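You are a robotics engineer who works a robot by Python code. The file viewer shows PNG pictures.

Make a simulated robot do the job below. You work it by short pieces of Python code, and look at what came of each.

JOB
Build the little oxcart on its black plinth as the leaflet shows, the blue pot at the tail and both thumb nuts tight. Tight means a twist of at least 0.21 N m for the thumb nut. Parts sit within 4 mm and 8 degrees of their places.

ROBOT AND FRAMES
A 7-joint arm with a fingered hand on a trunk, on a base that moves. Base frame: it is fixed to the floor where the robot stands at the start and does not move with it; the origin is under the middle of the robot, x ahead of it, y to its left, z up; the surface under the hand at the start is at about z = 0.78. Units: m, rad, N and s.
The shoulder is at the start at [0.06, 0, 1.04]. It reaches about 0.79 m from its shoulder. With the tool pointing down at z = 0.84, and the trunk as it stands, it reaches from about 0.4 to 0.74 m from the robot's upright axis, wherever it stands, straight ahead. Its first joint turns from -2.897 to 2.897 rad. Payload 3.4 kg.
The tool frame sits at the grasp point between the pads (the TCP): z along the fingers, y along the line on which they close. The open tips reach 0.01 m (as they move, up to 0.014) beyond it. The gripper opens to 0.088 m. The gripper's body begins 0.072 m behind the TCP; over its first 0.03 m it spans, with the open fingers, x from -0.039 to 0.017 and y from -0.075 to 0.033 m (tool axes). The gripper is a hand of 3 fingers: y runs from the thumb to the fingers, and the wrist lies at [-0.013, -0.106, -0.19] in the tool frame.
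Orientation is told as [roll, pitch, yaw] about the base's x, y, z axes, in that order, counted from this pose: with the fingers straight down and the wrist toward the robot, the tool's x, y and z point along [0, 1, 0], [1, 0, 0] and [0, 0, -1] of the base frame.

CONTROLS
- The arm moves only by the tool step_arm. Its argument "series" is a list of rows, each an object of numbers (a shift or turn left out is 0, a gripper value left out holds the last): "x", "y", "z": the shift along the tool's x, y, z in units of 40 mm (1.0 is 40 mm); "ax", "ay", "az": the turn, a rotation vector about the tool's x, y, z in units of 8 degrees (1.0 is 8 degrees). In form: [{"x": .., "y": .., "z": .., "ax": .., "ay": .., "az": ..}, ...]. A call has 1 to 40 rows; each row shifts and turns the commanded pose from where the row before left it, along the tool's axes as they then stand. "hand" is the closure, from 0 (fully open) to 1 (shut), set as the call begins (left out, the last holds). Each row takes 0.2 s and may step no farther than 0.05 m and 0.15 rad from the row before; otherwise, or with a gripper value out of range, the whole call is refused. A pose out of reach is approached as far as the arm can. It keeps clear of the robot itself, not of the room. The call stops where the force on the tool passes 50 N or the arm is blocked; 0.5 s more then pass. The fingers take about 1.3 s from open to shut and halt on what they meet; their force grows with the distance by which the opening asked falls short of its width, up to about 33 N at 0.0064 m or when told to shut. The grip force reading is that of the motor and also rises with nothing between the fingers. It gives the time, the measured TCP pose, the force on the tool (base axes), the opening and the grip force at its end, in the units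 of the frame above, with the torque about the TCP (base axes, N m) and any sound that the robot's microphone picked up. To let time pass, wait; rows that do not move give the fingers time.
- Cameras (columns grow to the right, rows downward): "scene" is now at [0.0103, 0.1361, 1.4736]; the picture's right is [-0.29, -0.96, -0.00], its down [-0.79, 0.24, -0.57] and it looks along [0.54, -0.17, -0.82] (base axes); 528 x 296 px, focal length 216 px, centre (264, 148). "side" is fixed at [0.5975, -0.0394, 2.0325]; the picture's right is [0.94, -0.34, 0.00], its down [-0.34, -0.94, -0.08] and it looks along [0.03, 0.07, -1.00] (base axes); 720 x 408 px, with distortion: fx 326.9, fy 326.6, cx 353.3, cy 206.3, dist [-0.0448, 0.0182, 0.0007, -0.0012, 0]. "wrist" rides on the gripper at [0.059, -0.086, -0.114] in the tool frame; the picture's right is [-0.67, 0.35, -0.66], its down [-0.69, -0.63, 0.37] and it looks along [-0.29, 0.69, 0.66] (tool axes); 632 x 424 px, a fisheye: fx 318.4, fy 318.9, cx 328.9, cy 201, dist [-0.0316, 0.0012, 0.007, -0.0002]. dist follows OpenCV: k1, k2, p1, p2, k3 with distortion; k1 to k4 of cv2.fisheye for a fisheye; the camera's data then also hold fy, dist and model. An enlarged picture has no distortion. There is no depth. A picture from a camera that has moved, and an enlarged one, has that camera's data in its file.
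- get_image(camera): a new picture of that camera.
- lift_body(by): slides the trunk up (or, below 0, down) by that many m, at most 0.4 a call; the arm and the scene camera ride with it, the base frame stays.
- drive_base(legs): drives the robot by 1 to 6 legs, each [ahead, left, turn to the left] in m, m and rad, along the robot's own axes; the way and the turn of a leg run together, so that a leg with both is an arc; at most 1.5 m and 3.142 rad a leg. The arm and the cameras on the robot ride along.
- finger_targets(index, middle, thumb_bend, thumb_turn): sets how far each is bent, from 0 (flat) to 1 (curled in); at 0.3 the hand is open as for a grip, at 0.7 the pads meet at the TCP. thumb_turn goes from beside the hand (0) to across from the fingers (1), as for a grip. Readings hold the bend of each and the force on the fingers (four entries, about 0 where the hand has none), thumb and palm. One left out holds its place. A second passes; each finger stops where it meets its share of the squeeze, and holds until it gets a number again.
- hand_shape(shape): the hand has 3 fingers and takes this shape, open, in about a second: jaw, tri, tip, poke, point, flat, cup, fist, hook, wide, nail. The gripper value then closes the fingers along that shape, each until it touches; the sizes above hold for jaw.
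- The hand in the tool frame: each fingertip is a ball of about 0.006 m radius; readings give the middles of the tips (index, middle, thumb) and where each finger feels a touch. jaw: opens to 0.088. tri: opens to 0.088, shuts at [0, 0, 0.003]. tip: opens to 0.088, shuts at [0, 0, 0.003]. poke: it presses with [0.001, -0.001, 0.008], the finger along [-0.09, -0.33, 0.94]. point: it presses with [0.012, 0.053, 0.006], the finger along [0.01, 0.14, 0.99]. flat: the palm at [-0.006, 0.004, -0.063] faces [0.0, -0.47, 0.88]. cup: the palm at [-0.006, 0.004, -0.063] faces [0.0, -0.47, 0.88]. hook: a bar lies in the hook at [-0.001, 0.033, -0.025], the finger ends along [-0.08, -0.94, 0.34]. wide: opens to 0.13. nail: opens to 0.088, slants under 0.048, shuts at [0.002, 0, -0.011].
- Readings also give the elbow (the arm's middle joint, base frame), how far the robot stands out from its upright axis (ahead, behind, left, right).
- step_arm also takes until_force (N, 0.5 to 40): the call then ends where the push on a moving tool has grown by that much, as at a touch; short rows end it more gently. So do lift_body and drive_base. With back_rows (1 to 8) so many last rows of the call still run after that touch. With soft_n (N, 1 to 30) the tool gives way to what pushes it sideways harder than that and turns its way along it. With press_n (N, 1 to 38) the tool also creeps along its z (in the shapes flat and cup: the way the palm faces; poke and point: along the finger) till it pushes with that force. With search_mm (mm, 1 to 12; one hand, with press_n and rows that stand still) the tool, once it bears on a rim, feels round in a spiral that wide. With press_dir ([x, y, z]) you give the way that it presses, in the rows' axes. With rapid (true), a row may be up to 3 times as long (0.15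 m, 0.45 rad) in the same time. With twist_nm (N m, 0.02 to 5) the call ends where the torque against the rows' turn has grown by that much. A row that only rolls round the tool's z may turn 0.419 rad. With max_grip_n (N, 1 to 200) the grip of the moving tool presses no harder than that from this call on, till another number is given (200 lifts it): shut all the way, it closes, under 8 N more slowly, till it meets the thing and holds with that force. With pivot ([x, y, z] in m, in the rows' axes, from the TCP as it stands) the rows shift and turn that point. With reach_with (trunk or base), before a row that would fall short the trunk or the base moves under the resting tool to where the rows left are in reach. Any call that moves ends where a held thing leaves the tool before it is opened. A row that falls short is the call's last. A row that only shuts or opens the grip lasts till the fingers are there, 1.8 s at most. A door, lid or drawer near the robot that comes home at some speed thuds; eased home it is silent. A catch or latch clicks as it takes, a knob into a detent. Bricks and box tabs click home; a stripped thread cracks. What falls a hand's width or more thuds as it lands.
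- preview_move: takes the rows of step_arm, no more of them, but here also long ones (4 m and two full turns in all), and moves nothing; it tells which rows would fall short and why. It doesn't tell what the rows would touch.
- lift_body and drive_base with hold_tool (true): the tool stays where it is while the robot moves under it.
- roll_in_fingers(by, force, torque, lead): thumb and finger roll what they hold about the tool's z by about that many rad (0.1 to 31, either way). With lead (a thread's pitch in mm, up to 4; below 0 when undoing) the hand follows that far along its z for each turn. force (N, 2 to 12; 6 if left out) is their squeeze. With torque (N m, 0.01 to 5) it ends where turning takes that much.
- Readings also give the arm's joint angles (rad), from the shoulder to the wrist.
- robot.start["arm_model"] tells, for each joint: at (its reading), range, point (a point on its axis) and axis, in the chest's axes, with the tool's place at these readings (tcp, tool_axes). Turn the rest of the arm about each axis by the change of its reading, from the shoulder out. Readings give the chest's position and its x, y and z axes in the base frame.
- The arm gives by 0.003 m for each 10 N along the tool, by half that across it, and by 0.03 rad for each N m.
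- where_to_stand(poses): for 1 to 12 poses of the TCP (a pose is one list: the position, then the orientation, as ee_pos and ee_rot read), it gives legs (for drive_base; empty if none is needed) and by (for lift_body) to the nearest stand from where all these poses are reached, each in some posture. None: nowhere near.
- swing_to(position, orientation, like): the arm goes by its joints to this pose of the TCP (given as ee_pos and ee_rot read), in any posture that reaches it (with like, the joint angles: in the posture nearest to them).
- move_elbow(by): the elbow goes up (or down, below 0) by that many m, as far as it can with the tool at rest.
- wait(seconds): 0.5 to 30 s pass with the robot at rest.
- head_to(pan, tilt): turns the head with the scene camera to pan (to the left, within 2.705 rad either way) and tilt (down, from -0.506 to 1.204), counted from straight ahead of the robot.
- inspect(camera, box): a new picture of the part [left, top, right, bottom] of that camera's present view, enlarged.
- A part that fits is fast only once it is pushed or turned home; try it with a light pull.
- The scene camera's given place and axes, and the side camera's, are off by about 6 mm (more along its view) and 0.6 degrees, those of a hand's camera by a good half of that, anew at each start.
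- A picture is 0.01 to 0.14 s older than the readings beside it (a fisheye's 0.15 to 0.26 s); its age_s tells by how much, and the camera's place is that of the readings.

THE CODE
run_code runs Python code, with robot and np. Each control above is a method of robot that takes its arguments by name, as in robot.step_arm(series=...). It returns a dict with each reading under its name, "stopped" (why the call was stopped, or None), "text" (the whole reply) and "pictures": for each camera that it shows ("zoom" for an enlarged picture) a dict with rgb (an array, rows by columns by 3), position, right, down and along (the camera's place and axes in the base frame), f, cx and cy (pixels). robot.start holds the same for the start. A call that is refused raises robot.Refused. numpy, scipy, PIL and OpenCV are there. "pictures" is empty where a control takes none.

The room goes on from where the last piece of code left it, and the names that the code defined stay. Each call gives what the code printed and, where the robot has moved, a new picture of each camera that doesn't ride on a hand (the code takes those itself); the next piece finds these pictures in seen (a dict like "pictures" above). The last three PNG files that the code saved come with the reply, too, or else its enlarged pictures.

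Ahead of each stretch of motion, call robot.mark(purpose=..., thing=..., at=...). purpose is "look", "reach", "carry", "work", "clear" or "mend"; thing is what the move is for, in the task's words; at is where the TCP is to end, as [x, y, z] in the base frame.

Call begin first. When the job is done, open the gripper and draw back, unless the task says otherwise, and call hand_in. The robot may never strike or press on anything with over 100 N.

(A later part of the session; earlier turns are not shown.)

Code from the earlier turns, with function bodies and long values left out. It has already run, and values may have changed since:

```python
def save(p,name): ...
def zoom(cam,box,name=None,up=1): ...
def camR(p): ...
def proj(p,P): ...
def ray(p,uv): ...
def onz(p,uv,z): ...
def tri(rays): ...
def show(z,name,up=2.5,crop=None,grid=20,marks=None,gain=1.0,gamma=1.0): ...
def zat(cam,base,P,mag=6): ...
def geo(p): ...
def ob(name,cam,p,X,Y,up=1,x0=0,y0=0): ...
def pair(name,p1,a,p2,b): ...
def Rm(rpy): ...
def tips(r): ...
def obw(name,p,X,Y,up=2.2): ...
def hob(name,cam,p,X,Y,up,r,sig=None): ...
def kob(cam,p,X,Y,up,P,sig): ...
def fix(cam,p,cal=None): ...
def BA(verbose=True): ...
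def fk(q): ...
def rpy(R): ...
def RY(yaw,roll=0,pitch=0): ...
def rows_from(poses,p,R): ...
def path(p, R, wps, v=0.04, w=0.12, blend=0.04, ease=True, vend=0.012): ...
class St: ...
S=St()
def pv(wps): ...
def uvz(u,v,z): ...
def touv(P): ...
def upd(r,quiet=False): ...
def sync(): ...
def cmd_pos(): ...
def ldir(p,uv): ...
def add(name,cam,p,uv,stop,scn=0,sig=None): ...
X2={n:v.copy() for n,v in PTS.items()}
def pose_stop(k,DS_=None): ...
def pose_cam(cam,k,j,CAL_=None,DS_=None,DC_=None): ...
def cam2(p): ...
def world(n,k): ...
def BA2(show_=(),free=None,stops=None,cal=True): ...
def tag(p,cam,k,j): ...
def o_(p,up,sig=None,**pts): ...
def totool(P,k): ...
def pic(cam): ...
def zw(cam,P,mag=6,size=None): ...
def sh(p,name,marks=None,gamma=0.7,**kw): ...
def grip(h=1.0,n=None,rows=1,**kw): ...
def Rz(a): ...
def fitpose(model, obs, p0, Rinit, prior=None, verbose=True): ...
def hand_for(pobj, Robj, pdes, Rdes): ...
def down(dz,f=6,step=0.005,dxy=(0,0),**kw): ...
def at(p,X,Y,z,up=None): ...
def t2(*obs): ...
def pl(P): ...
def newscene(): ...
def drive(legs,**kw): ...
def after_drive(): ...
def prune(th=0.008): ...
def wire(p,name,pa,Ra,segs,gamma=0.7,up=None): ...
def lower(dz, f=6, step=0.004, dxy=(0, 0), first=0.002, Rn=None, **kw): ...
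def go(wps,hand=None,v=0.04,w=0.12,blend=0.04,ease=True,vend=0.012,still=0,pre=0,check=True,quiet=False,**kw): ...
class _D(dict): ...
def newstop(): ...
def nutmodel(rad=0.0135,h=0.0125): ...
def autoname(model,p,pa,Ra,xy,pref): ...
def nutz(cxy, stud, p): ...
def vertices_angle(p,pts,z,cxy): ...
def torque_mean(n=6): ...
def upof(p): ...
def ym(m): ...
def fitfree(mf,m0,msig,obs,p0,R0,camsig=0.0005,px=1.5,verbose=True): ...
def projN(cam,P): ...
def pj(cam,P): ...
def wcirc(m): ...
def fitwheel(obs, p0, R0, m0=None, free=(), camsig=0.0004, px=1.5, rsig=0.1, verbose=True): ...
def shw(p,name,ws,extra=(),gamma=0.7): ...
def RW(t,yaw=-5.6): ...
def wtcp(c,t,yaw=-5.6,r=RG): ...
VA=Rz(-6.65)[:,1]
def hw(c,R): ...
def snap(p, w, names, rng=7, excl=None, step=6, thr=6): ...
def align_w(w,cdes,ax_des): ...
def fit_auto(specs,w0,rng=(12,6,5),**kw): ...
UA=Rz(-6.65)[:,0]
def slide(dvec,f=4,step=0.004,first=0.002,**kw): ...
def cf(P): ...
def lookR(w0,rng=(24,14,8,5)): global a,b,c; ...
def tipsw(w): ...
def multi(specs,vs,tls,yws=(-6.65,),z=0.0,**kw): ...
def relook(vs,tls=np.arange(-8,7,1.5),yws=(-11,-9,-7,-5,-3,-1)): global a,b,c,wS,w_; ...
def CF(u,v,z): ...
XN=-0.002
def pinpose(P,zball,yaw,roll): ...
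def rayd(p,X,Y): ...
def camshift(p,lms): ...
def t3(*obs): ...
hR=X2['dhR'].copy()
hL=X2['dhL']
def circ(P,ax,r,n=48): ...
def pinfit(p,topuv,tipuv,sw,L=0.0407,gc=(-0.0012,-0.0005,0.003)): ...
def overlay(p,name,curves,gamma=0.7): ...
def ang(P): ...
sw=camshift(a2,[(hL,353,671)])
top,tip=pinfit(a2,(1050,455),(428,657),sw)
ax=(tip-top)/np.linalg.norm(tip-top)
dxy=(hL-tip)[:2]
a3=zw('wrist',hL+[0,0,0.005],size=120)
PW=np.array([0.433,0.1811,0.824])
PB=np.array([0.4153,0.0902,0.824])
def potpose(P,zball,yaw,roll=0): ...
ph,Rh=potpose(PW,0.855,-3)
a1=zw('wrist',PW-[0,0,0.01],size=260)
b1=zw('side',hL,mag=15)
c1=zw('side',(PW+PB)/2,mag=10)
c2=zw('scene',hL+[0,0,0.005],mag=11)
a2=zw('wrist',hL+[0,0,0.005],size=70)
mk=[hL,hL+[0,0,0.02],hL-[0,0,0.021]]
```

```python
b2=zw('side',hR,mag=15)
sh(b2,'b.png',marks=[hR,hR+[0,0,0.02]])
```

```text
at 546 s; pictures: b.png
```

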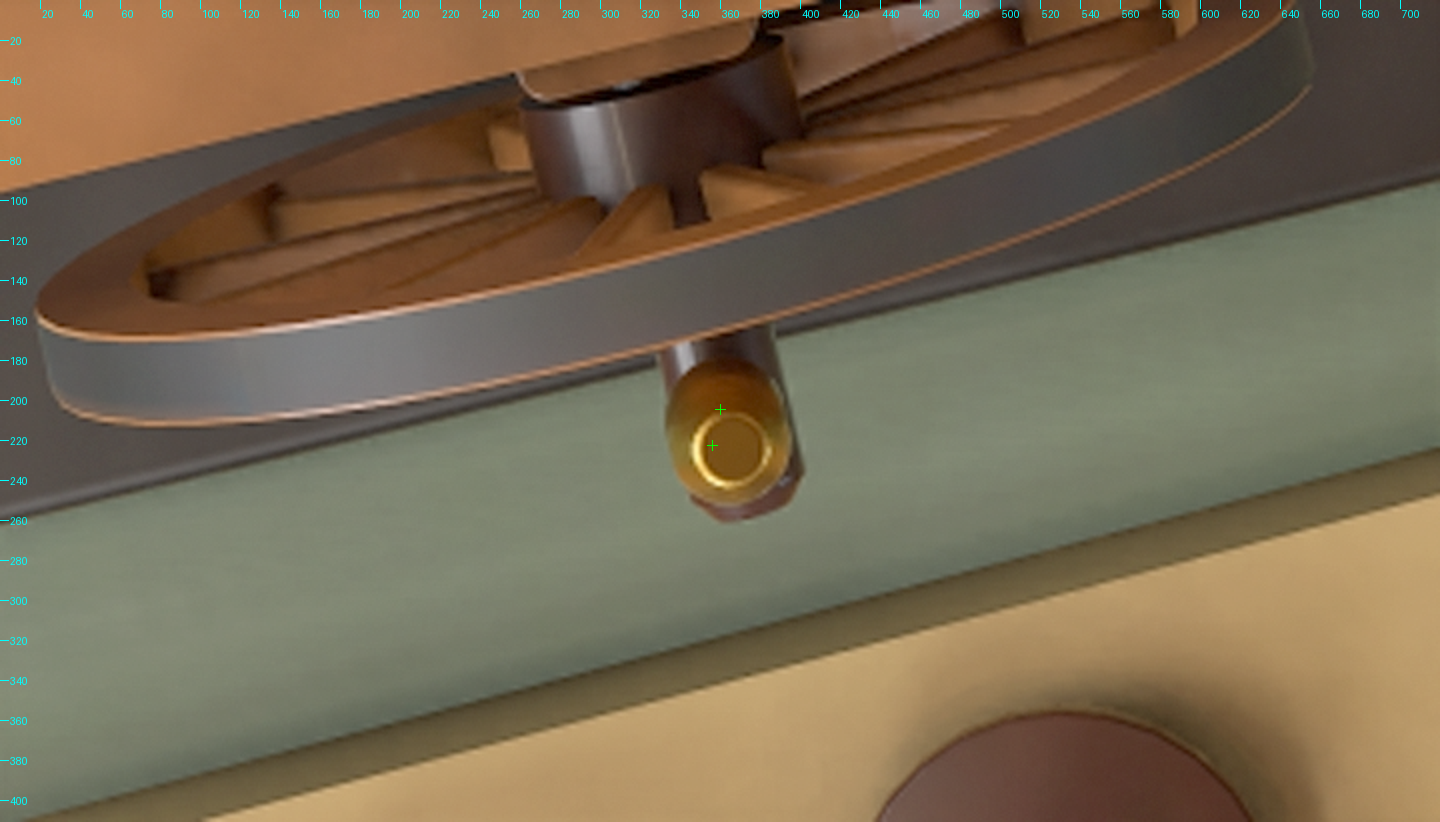

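```python
robot.mark(purpose='mend',thing='linchpin',at=[0.49,-0.004,0.897])
pq,Rq=pinpose(hL+UA*0.002,0.8950,0,-11)
go([(S.p+[0.01,-0.02,0.045],None),(pq+[0,0.02,0.045],Rq),(pq+[0,0.002,0.022],Rq),(pq,Rq)],hand=0.70,v=0.03,blend=0.015,vend=0.005)
upd(robot.wait(seconds=0.5)); newstop()
a3=zw('wrist',hL+[0,0,0.005],size=120)
sh(a3,'a.png',marks=[hL,hL+[0,0,0.02]])
```

```text
t 549.0 stop None pos [0.4959, -0.0043, 0.8961] rot [-10.9   0.   -0.1] F [0.2, 0.2, 0.2] T [0.01, -0.02, -0.03] gap 0.0246 grip 0.1
  q [1.995, -0.185, 2.138, 2.316, 2.538, -0.106, -2.515] ff [0.1, 0.0, 0.1, 0.0, 0.1, 0.0] tips [[0.0057, 0.0189, 0.0045], [-0.0087, 0.0189, 0.0025], [-0.0001, -0.0195, 0.0026]] chest [0.0403, 0.0022, 1.0394]
  > joints allow a turn about the tool's z of: [1.92, 0.0]
t 549.5 stop None pos [0.4959, -0.0044, 0.8961] rot [-10.9   0.   -0.1] F [-0.5, 0.9, 0.4] T [-0.01, -0.03, 0.05] gap 0.0246 grip 0.1
  q [1.995, -0.185, 2.138, 2.316, 2.536, -0.106, -2.515] ff [0.1, 0.0, 0.0, 0.0, 0.0, 0.0] tips [[0.0057, 0.0189, 0.0045], [-0.0087, 0.0189, 0.0025], [-0.0001, -0.0195, 0.0026]] chest [0.0402, 0.0021, 1.0394]
  > mean force: [-0.09, -0.22, -0.02]
at 549 s; pictures: scene, side, a.png
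```

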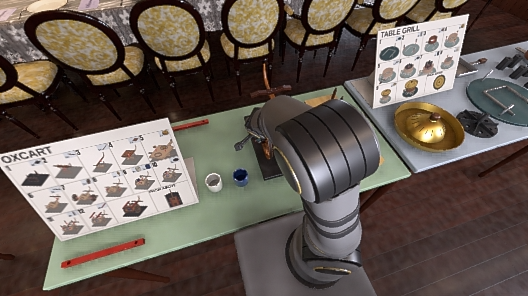

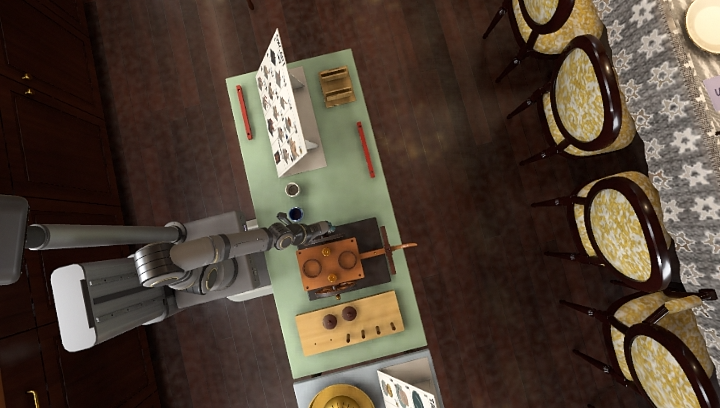

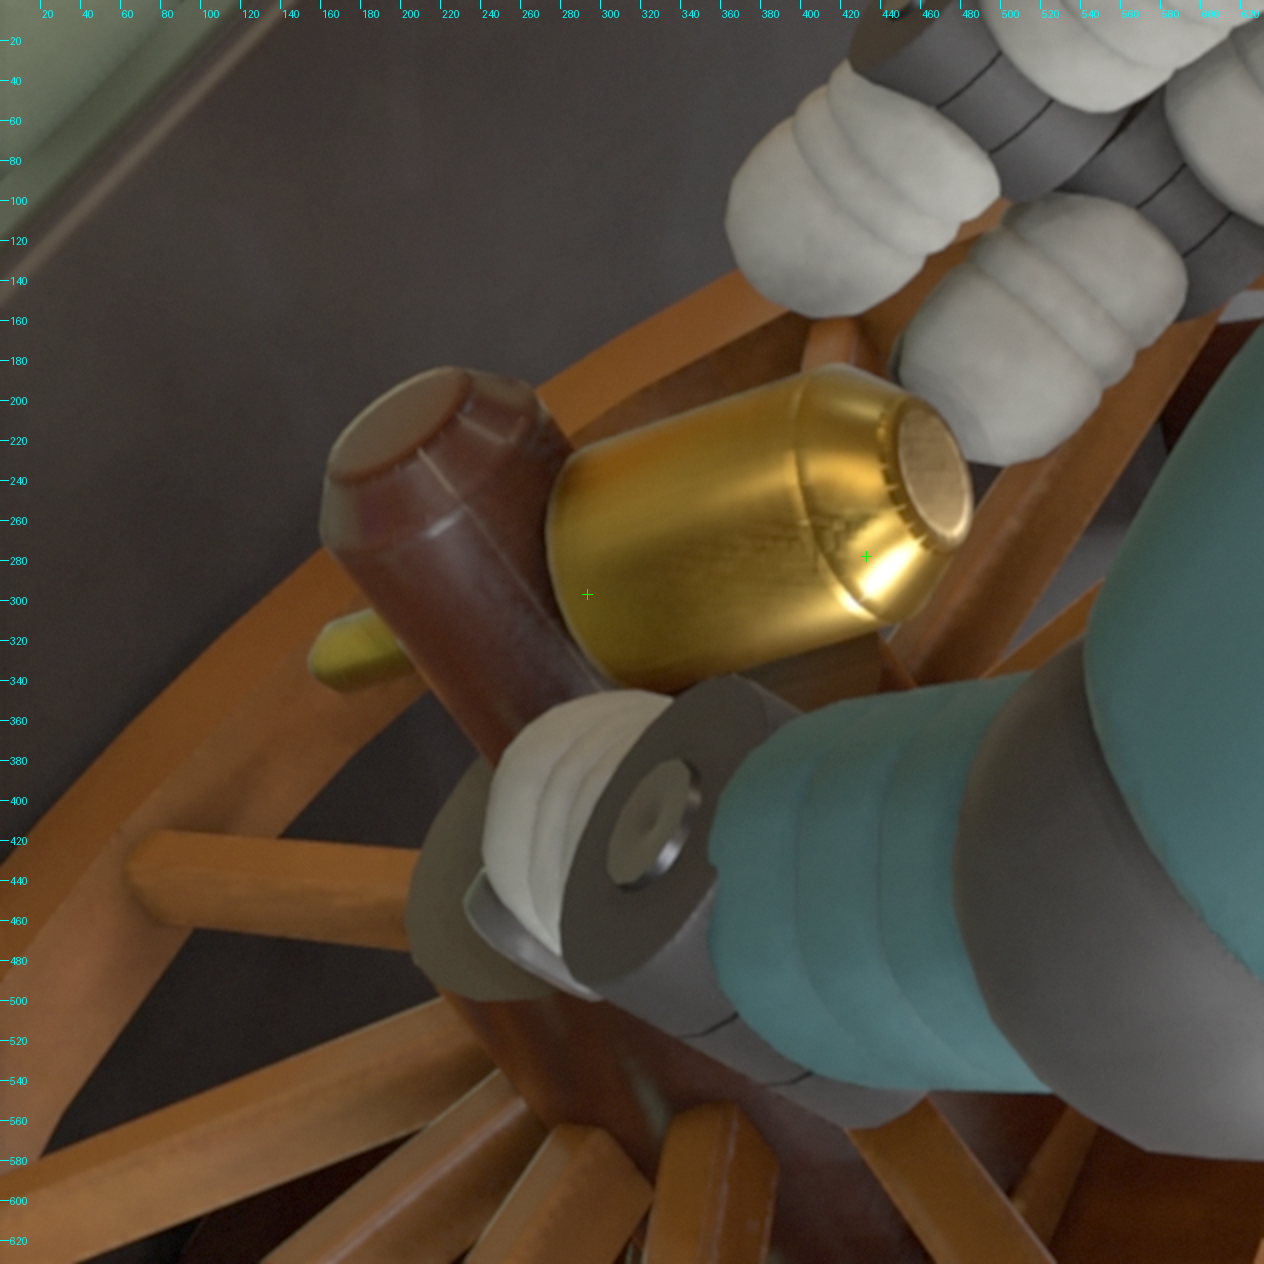

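```python
top0=hL+[0.0053,-0.0009,0.0195]
sw=camshift(a3,[(top0,933,472)]); print('sw',sw)
robot.mark(purpose='mend',thing='linchpin',at=list(S.p-UA*0.01))
go([(S.p-UA*0.0102,None)],v=0.003,vend=0.001)
upd(robot.wait(seconds=0.5)); newstop()
a4=zw('wrist',hL+[0,0,0.005],size=120)
sh(a4,'a.png',marks=[hL-sw,hL+[0,0,0.02]-sw,hL-[0,0,0.0207]-sw])
```

```text
sw [-0.0012  0.0002 -0.0013]
t 550.9 stop None pos [0.487, -0.0035, 0.8971] rot [-10.9  -0.1  -0.1] F [0.4, 0.9, 0.2] T [0.02, -0.01, 0.02] gap 0.0246 grip 0.0
  q [1.876, -0.147, 2.03, 2.354, 2.356, -0.12, -2.344] ff [0.2, 0.0, 0.0, 0.0, 0.0, 0.0] tips [[0.0057, 0.0189, 0.0045], [-0.0087, 0.0189, 0.0025], [-0.0001, -0.0195, 0.0026]] chest [0.0402, 0.0022, 1.0389]
  > joints allow a turn about the tool's z of: [2.094, 0.0]
t 551.4 stop None pos [0.4868, -0.0036, 0.8971] rot [-10.9   0.   -0.1] F [1.0, -0.5, -0.3] T [0.0, -0.01, 0.0] gap 0.0246 grip 0.0
  q [1.874, -0.147, 2.028, 2.354, 2.356, -0.12, -2.344] ff [0.0, 0.0, 0.1, 0.0, 0.0, 0.0] tips [[0.0057, 0.0189, 0.0045], [-0.0087, 0.0189, 0.0025], [-0.0001, -0.0195, 0.0026]] chest [0.0402, 0.0021, 1.0389]
  > mean force: [-0.25, -0.29, 0.06]
at 551 s; pictures: scene, side, a.png
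```

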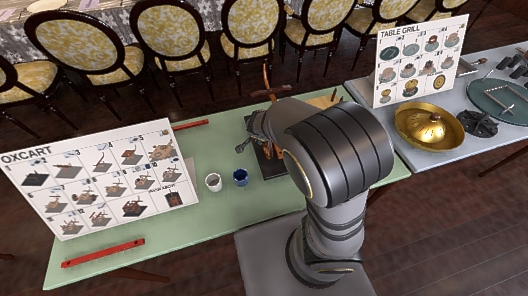

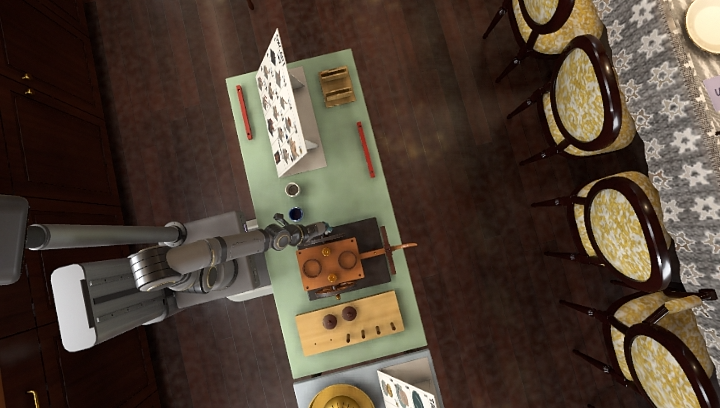

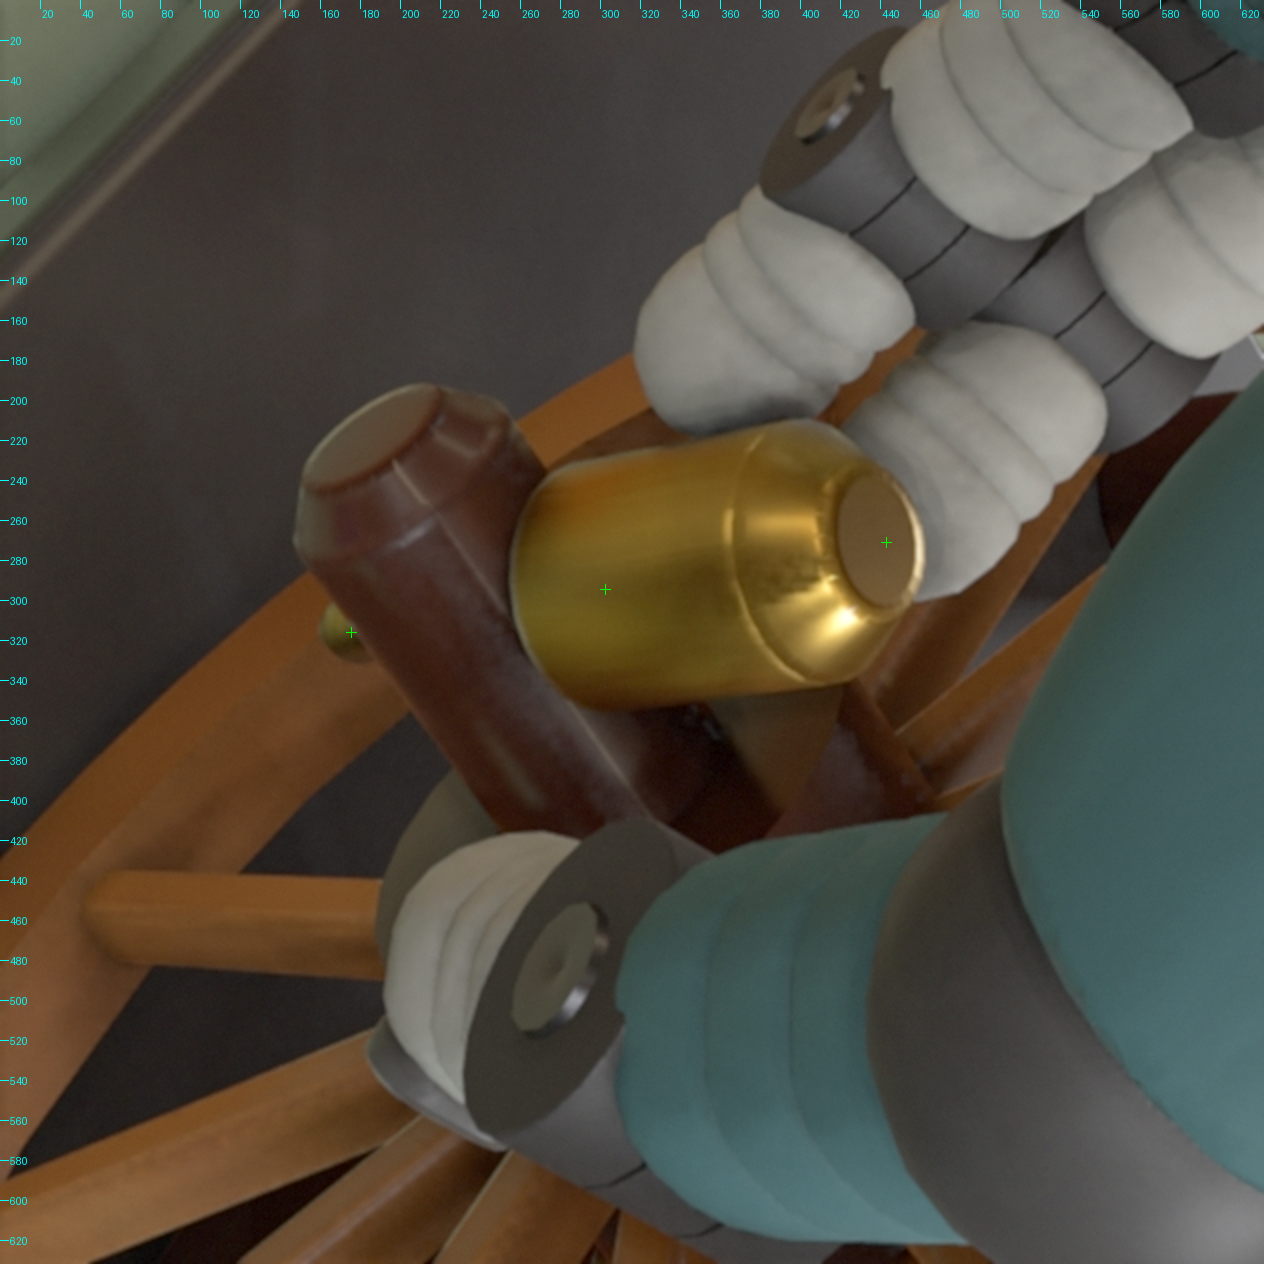

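```python
def onzs(p,X,Y,z,s):
    o,dv=rayd(p,X,Y); o=o+s; return o+dv*(z-o[2])/dv[2]
AE=onzs(a3,400,421,hL[2]-0.006,sw); print('axle end',cf(AE),cf(hL))
def pintop(p,ae,tp,tipuv=None):
    s=camshift(p,[(AE,*ae)]); T=onzs(p,*tp,hL[2]+0.0198,s); d_=T-hL
    print('shift',s,'top u,v',round(d_@UA*1e3,2),round(d_@VA*1e3,2))
    if tipuv:
        B=onzs(p,*tipuv,hL[2]-0.0207,s); d_=B-hL; print('tip u,v',round(d_@UA*1e3,2),round(d_@VA*1e3,2))
pintop(a3,(400,421),(933,472),(343,655))
pintop(a4,(373,438),(877,540),(352,630))
```

```text
axle end [ -1.7 128.3   0.3] [ -0.7 115.    6.3]
shift [-0.0012  0.0003 -0.001 ] top u,v 5.34 -0.19
tip u,v -2.72 -0.69
shift [-0.0006 -0.0004 -0.0002] top u,v 1.42 -0.77
tip u,v 1.57 -0.92
at 551 s; pictures: none, as the robot has not moved
```

```python
robot.mark(purpose='mend',thing='linchpin',at=list(S.p-UA*0.0026))
go([(S.p-UA*0.0026,None)],v=0.0013,vend=0.001)
upd(robot.wait(seconds=0.5)); newstop()
a5=zw('wrist',hL+[0,0,0.005],size=120)
sh(a5,'a.png',marks=[AE,hL+[0,0,0.02]])
```

```text
t 552.4 stop None pos [0.4841, -0.0039, 0.8965] rot [-10.9   0.   -0.1] F [0.7, -0.1, -0.4] T [-0.02, 0.0, 0.01] gap 0.0246 grip 0.0
  q [1.82, -0.141, 1.977, 2.367, 2.325, -0.12, -2.313] ff [0.0, 0.1, 0.0, 0.1, 0.0, 0.0] tips [[0.0057, 0.0189, 0.0045], [-0.0087, 0.0189, 0.0025], [-0.0001, -0.0195, 0.0026]] chest [0.0402, 0.0022, 1.0389]
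  > joints allow a turn about the tool's z of: [2.094, 0.0]
t 552.9 stop None pos [0.4852, -0.0045, 0.8975] rot [-10.9   0.   -0.1] F [-0.5, -0.3, -0.2] T [-0.02, 0.01, -0.02] gap 0.0246 grip 0.0
  q [1.824, -0.14, 1.979, 2.365, 2.327, -0.122, -2.314] ff [0.1, 0.0, 0.0, 0.0, 0.0, 0.0] tips [[0.0057, 0.0189, 0.0045], [-0.0087, 0.0189, 0.0025], [-0.0001, -0.0195, 0.0026]] chest [0.0402, 0.0021, 1.0389]
  > mean force: [-0.35, -0.04, 0.01]
at 553 s; pictures: scene, side, a.png
```

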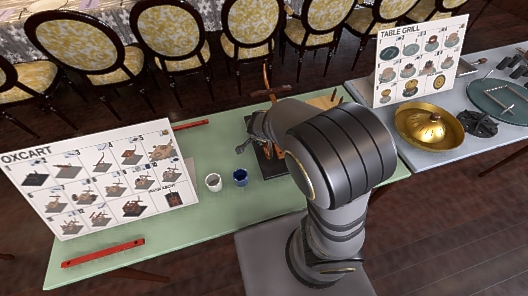

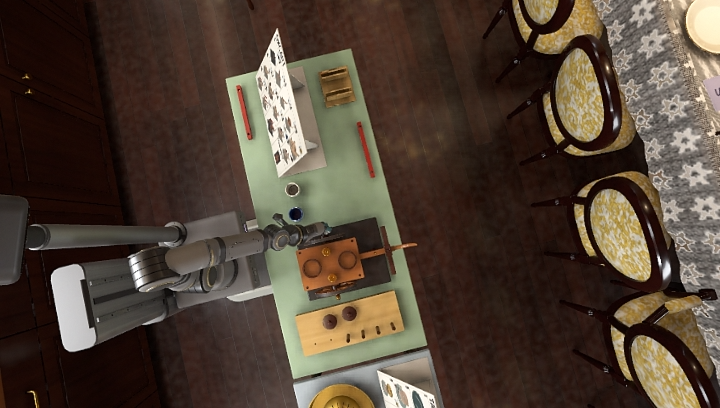

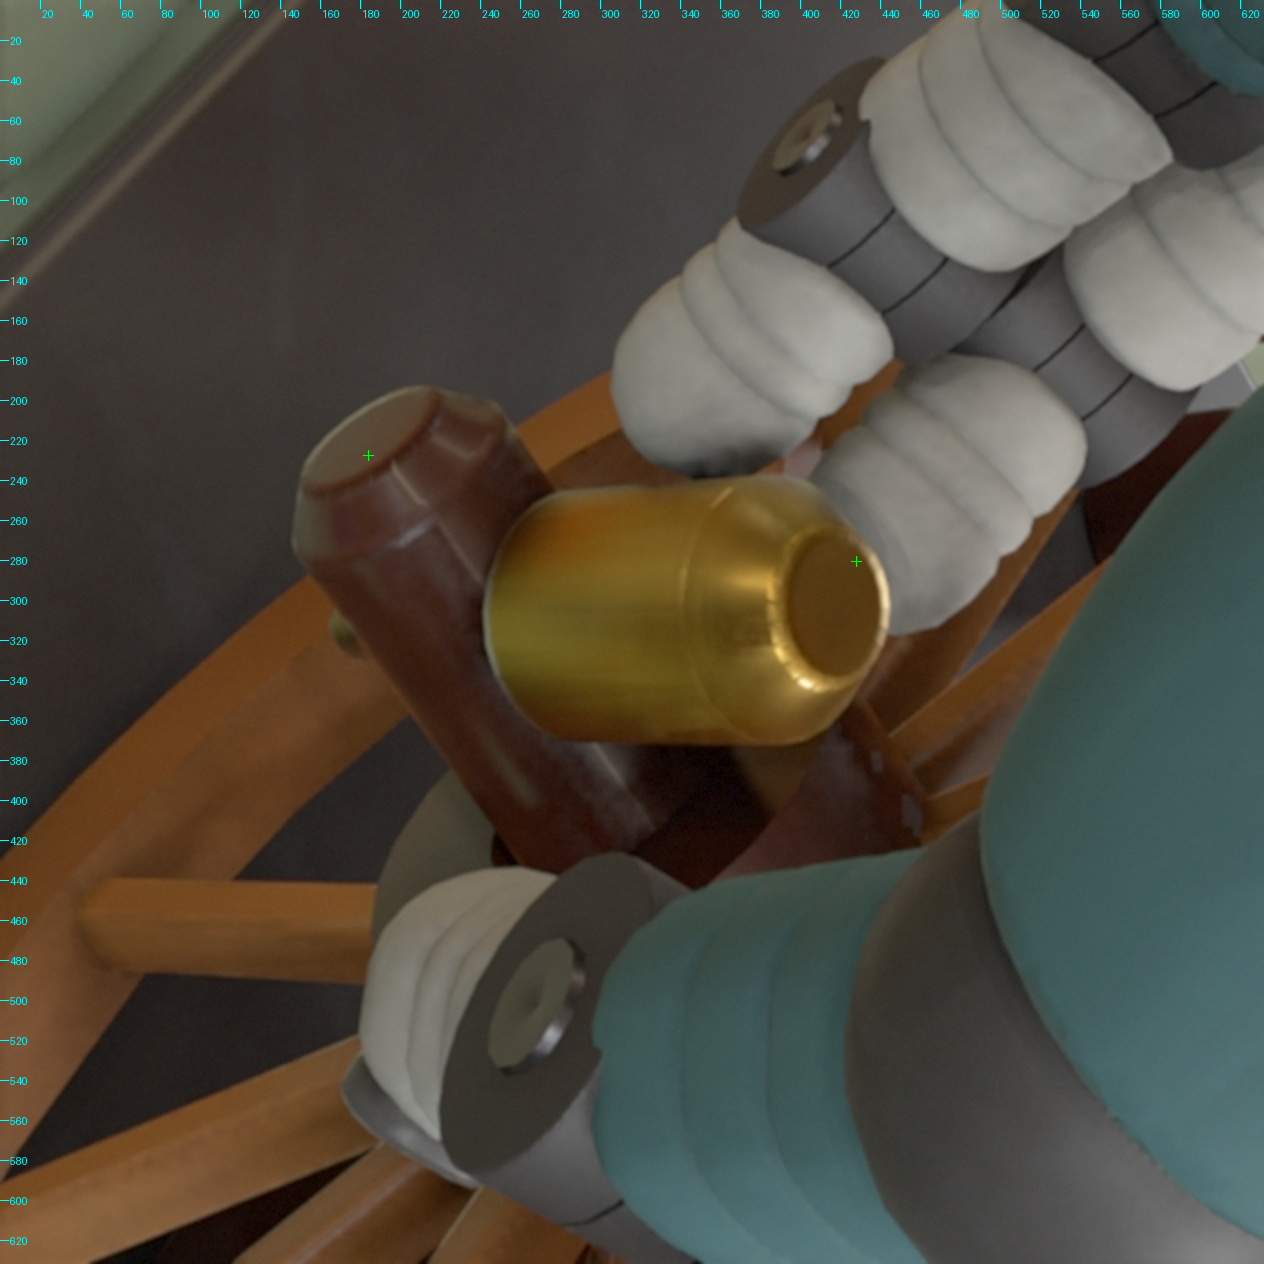

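```python
pintop(a5,(370,441),(833,607),(362,626))
```

```text
shift [-0.0006 -0.0005 -0.0002] top u,v -3.88 -0.75
tip u,v 2.85 -1.37
at 553 s; pictures: none, as the robot has not moved
```

```python
from PIL import Image
for nm,box in [('a.png',[95,165,145,200]),('b.png',[50,195,150,240]),('c.png',[115,175,205,225])]:
    z=robot.inspect(camera='scene',box=box)['pictures']['zoom']; im=Image.fromarray(z['rgb']); im=im.resize((im.width*2,im.height*2),Image.BICUBIC); im.save(nm)
```

```text
at 553 s; pictures: a.png, b.png, c.png
```

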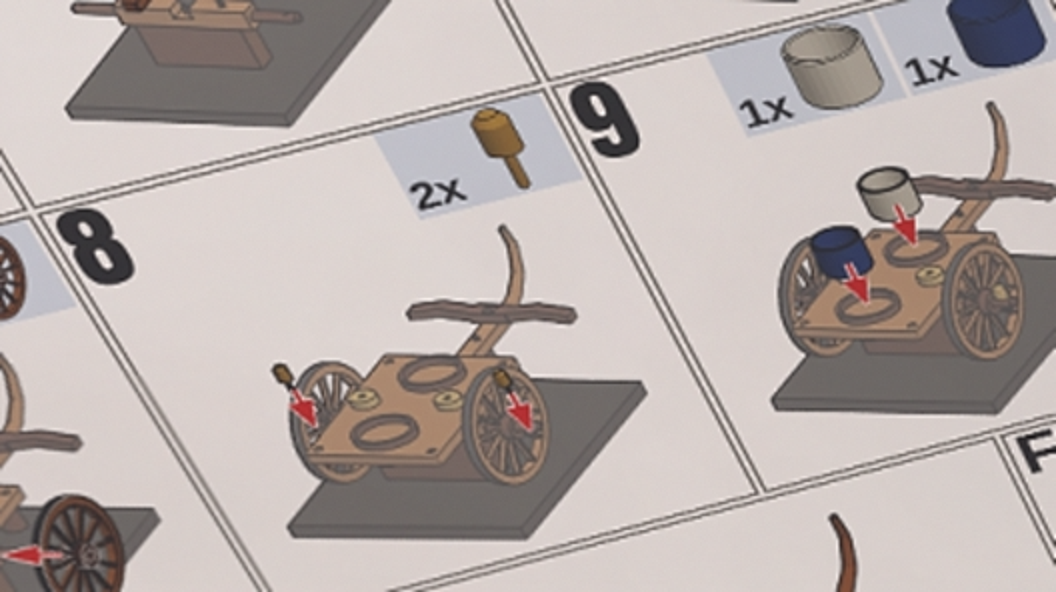

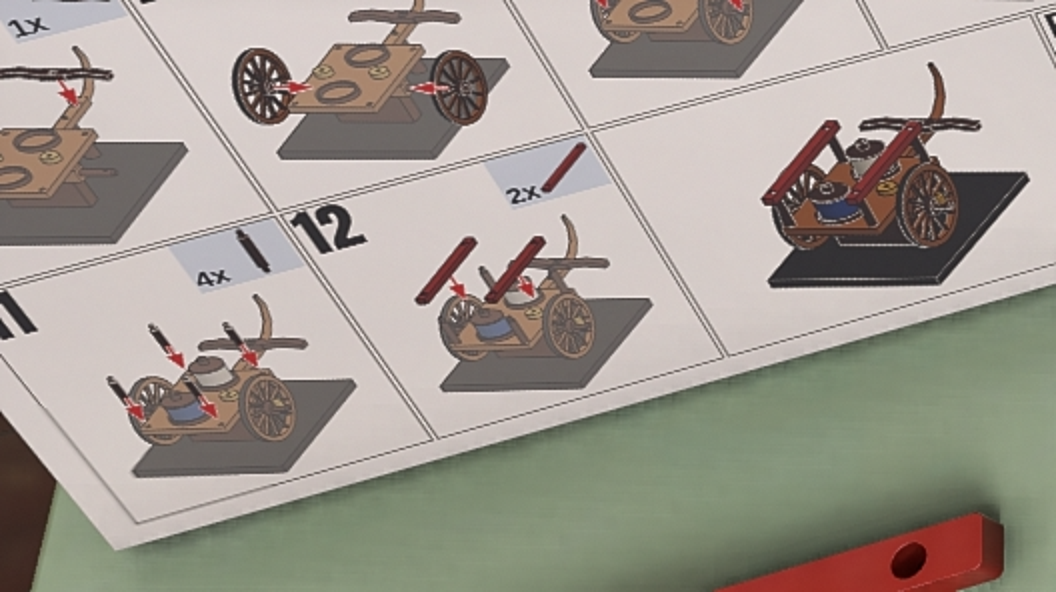

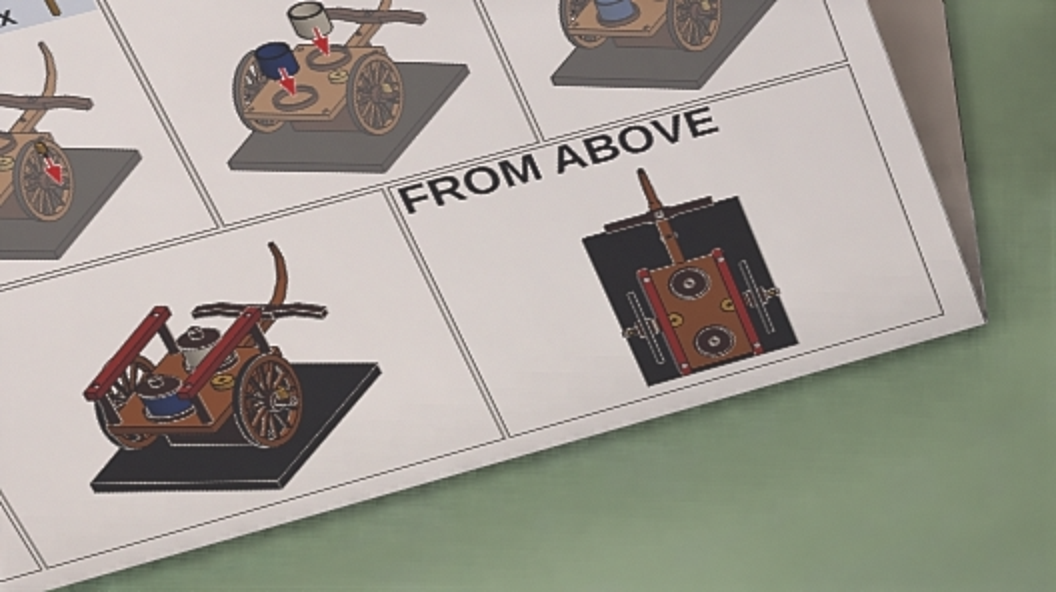

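```python
robot.mark(purpose='mend',thing='linchpin',at=list(S.p+UA*0.0165))
go([(S.p+UA*0.0148,None)],v=0.004,vend=0.0007)
upd(robot.wait(seconds=0.5)); newstop()
a6=zw('wrist',hL+[0,0,0.005],size=120)
sh(a6,'a.png',marks=[AE,hL+[0,0,0.02]])
```

```text
t 555.1 stop None pos [0.4976, -0.0052, 0.8975] rot [-10.9   0.   -0.1] F [0.8, -0.8, -0.4] T [-0.01, 0.0, -0.01] gap 0.0246 grip 0.1
  q [2.066, -0.171, 2.211, 2.306, 2.461, -0.122, -2.45] ff [0.0, 0.1, 0.0, 0.0, 0.0, 0.0] tips [[0.0057, 0.0189, 0.0045], [-0.0087, 0.0189, 0.0025], [-0.0001, -0.0195, 0.0026]] chest [0.0402, 0.0021, 1.0389]
  > joints allow a turn about the tool's z of: [1.92, 0.0]
t 555.8 stop None pos [0.4979, -0.005, 0.8973] rot [-10.9   0.   -0.1] F [-0.4, 0.5, -0.5] T [0.01, -0.04, 0.0] gap 0.0246 grip 0.1
  q [2.07, -0.173, 2.215, 2.306, 2.463, -0.122, -2.45] ff [0.0, 0.0, 0.0, 0.1, 0.1, 0.0] tips [[0.0057, 0.0189, 0.0045], [-0.0087, 0.0189, 0.0025], [-0.0001, -0.0195, 0.0026]] chest [0.0402, 0.0021, 1.0389]
  > mean force: [0.12, 0.09, -0.13]
at 556 s; pictures: scene, side, a.png
```

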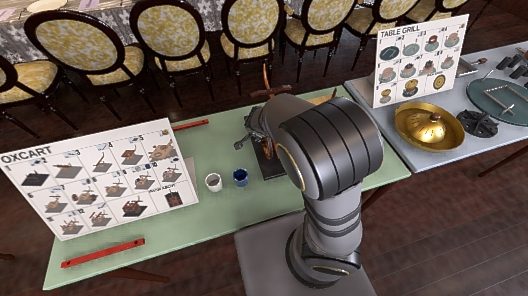

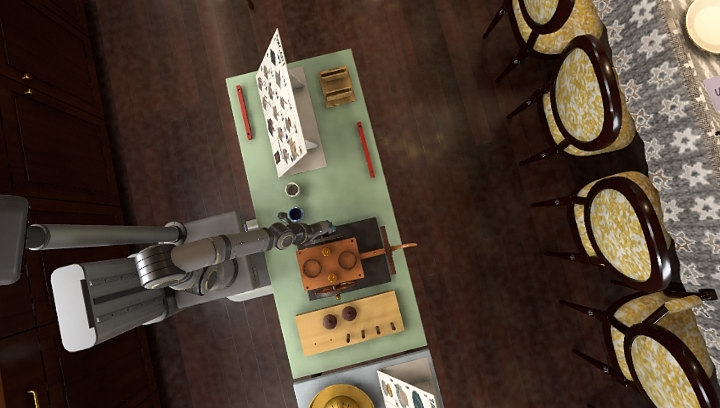

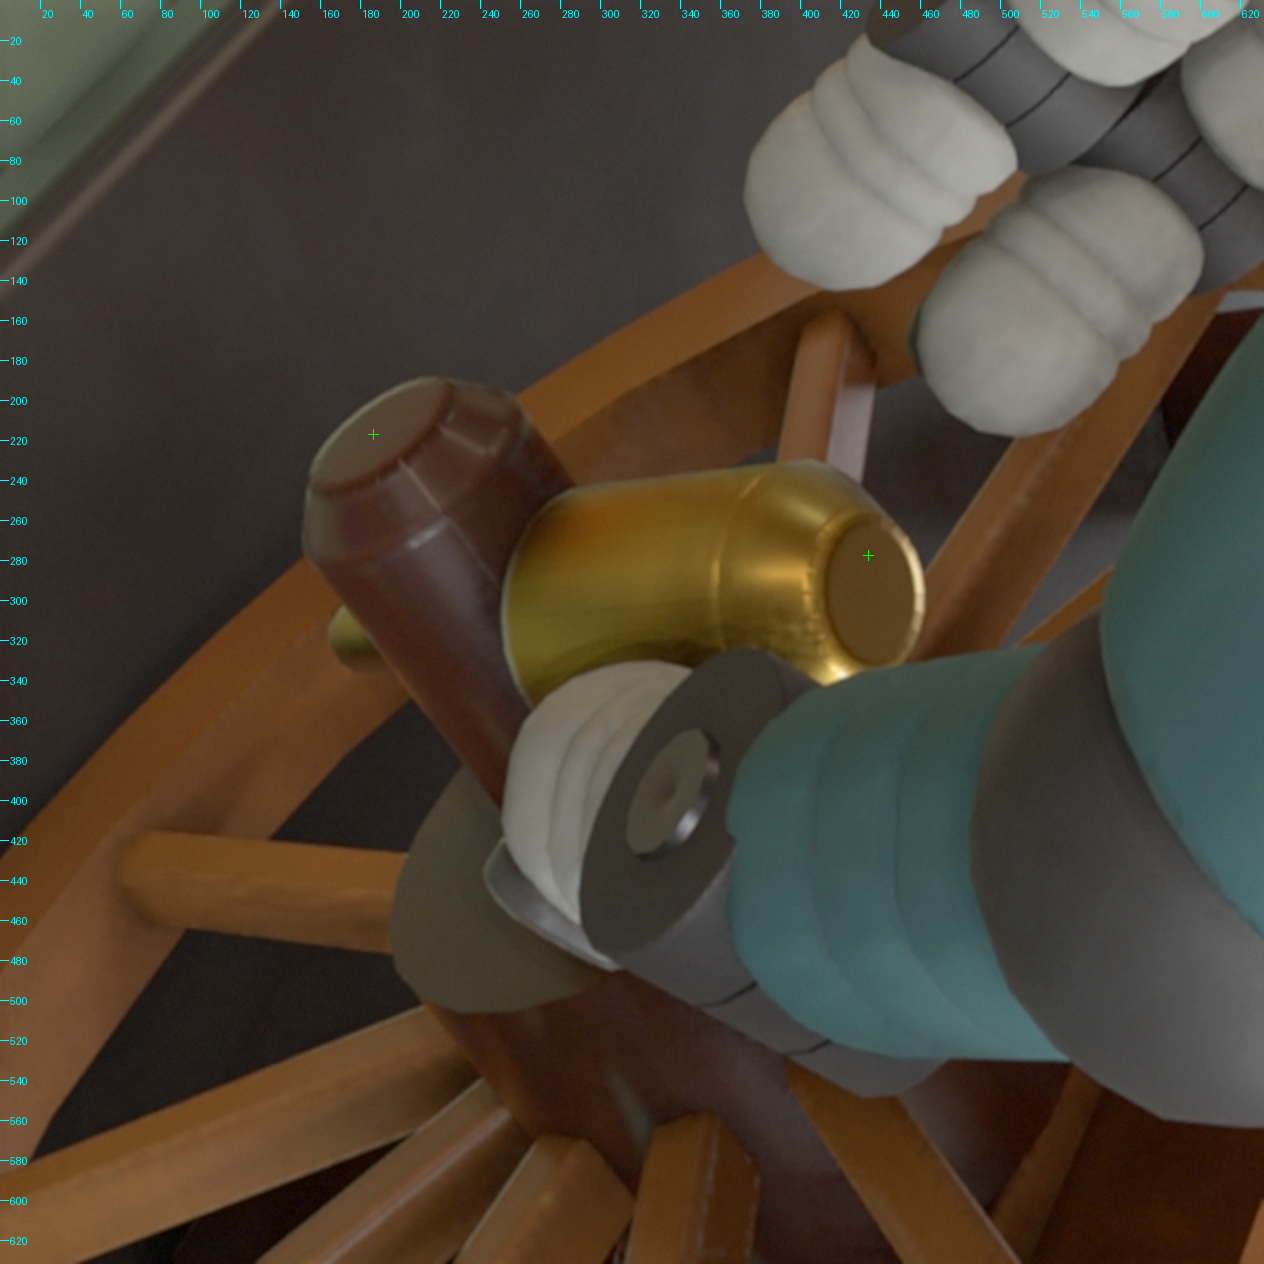

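```python
pintop(a6,(383,437),(869,589),(363,637))
```

```text
shift [-0.0001  0.0004 -0.0003] top u,v -1.51 -0.68
tip u,v 0.38 -1.27
at 556 s; pictures: none, as the robot has not moved
```

```python
go([(S.p+UA*0.0017,None)],v=0.0006,vend=0.0004)
upd(robot.wait(seconds=0.5)); newstop()
a7=zw('wrist',hL+[0,0,0.005],size=120)
sh(a7,'a.png',marks=[AE,hL+[0,0,0.02]])
```

```text
t 556.6 stop None pos [0.5012, -0.0053, 0.8965] rot [-10.9   0.   -0.1] F [0.5, 0.3, 0.3] T [-0.03, -0.01, -0.02] gap 0.0246 grip 0.1
  q [2.096, -0.176, 2.238, 2.299, 2.477, -0.12, -2.466] ff [0.1, 0.1, 0.1, 0.0, 0.0, 0.1] tips [[0.0057, 0.0189, 0.0045], [-0.0087, 0.0189, 0.0025], [-0.0001, -0.0195, 0.0026]] chest [0.0403, 0.0021, 1.0389]
  > joints allow a turn about the tool's z of: [1.92, 0.0]
t 557.2 stop None pos [0.5012, -0.0052, 0.8964] rot [-10.9   0.   -0.1] F [-0.6, -0.4, 0.0] T [-0.02, -0.02, 0.02] gap 0.0246 grip 0.1
  q [2.096, -0.176, 2.238, 2.299, 2.477, -0.12, -2.466] ff [0.0, 0.0, 0.0, 0.0, 0.0, 0.0] tips [[0.0057, 0.0189, 0.0045], [-0.0087, 0.0189, 0.0025], [-0.0001, -0.0195, 0.0026]] chest [0.0402, 0.0021, 1.0389]
  > mean force: [0.04, 0.12, 0.1]
at 557 s; pictures: scene, side, a.png
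```

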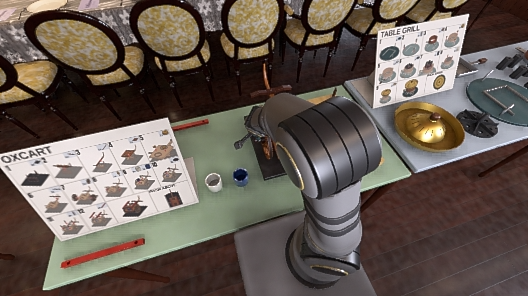

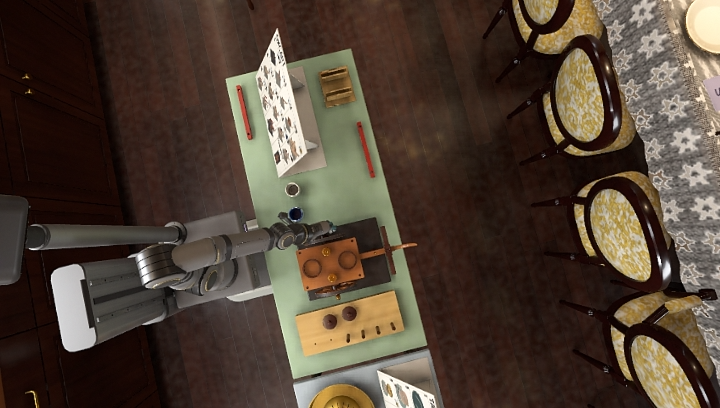

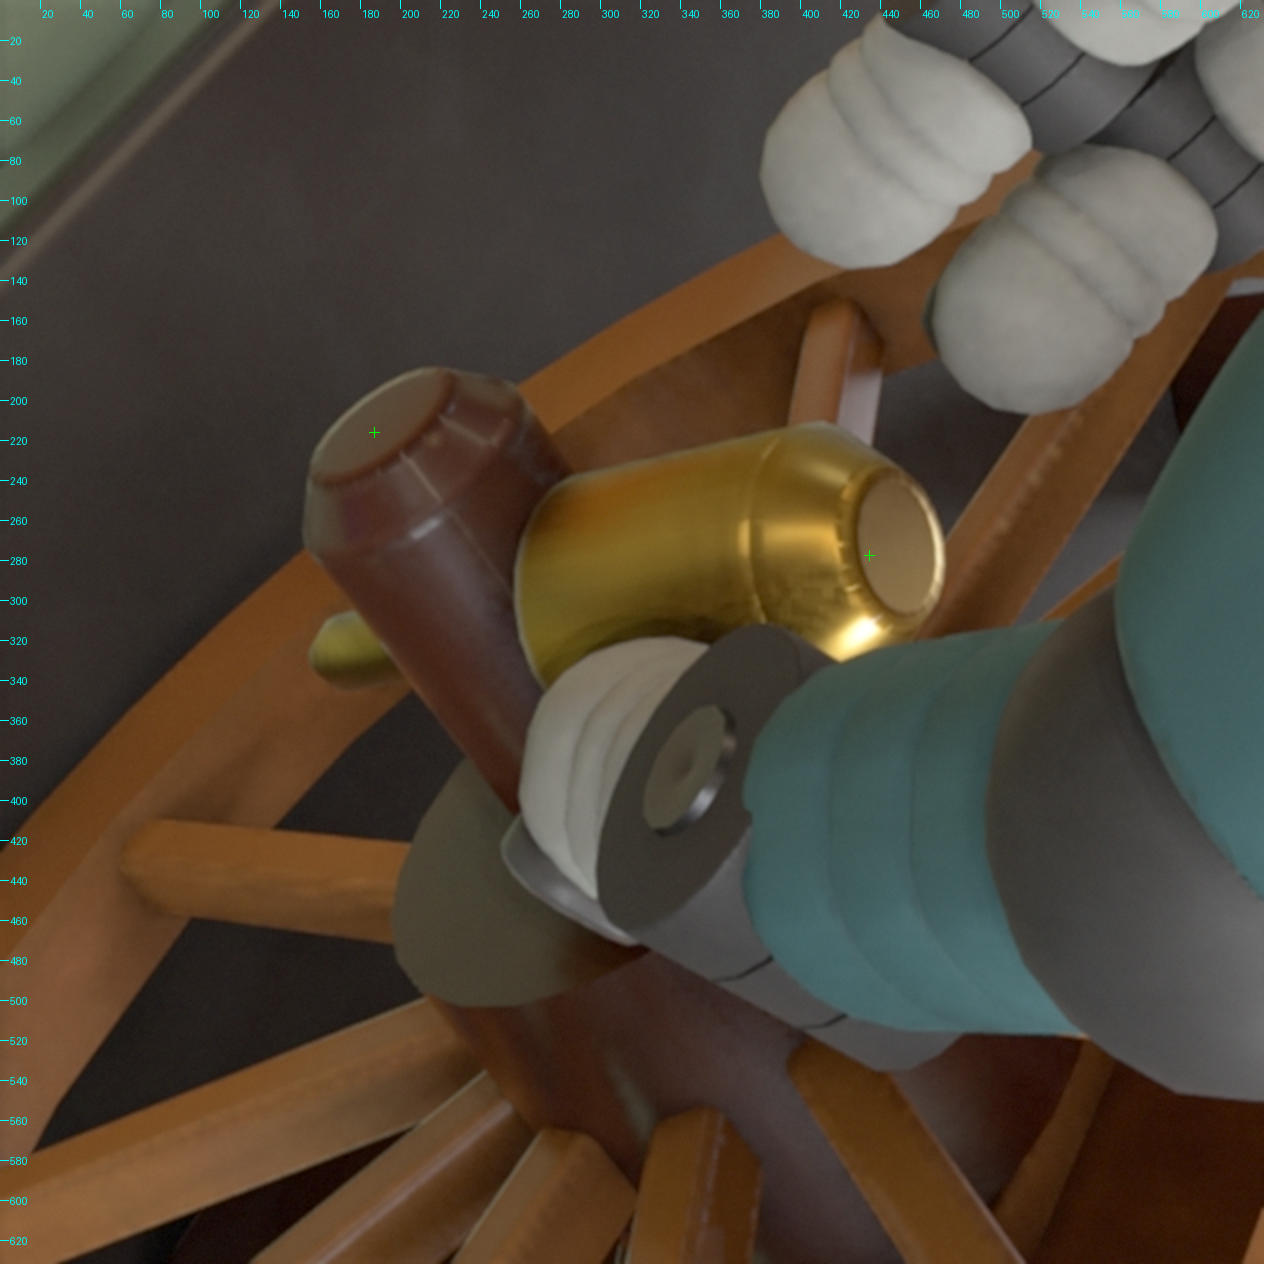

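```python
pintop(a7,(385,427),(898,541),(343,652))
```

```text
shift [-0.0004  0.0001 -0.0004] top u,v 1.57 -0.9
tip u,v -1.9 -1.03
at 557 s; pictures: none, as the robot has not moved
```

```python
robot.mark(purpose='clear',thing='linchpin',at=list(S.p+[-0.005,0.004,0.035]))
go([(S.p-UA*0.005+[0,0,0.002],None),(S.p-UA*0.005+[0,0.004,0.035],None)],v=0.012,vend=0.004,blend=0.003)
upd(robot.wait(seconds=0.5)); newstop()
a8=zw('wrist',hL+[0,0,0.005],size=100)
sh(a8,'a.png',marks=[AE,hL+[0,0,0.02]])
```

```text
t 558.7 stop None pos [0.4945, -0.0004, 0.9331] rot [-10.9  -0.1  -0.1] F [0.3, 0.6, 0.5] T [-0.02, 0.03, -0.02] gap 0.0246 grip 0.1
  q [1.939, 0.003, 2.128, 2.292, 2.342, -0.295, -2.403] ff [0.0, 0.0, 0.0, 0.0, 0.0, 0.0] tips [[0.0057, 0.0189, 0.0045], [-0.0087, 0.0189, 0.0025], [-0.0001, -0.0195, 0.0026]] chest [0.0402, 0.002, 1.0389]
  > joints allow a turn about the tool's z of: [2.094, 0.0]
t 559.2 stop None pos [0.4945, -0.0004, 0.9331] rot [-10.9   0.   -0.1] F [0.5, 0.5, -0.2] T [0.07, 0.01, 0.0] gap 0.0246 grip 0.0
  q [1.939, 0.003, 2.128, 2.29, 2.342, -0.297, -2.405] ff [0.0, 0.1, 0.1, 0.1, 0.0, 0.1] tips [[0.0057, 0.0189, 0.0045], [-0.0087, 0.0189, 0.0025], [-0.0001, -0.0195, 0.0026]] chest [0.0402, 0.0021, 1.0389]
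  > mean force: [-0.07, 0.03, -0.02]
at 559 s; pictures: scene, side, a.png
```

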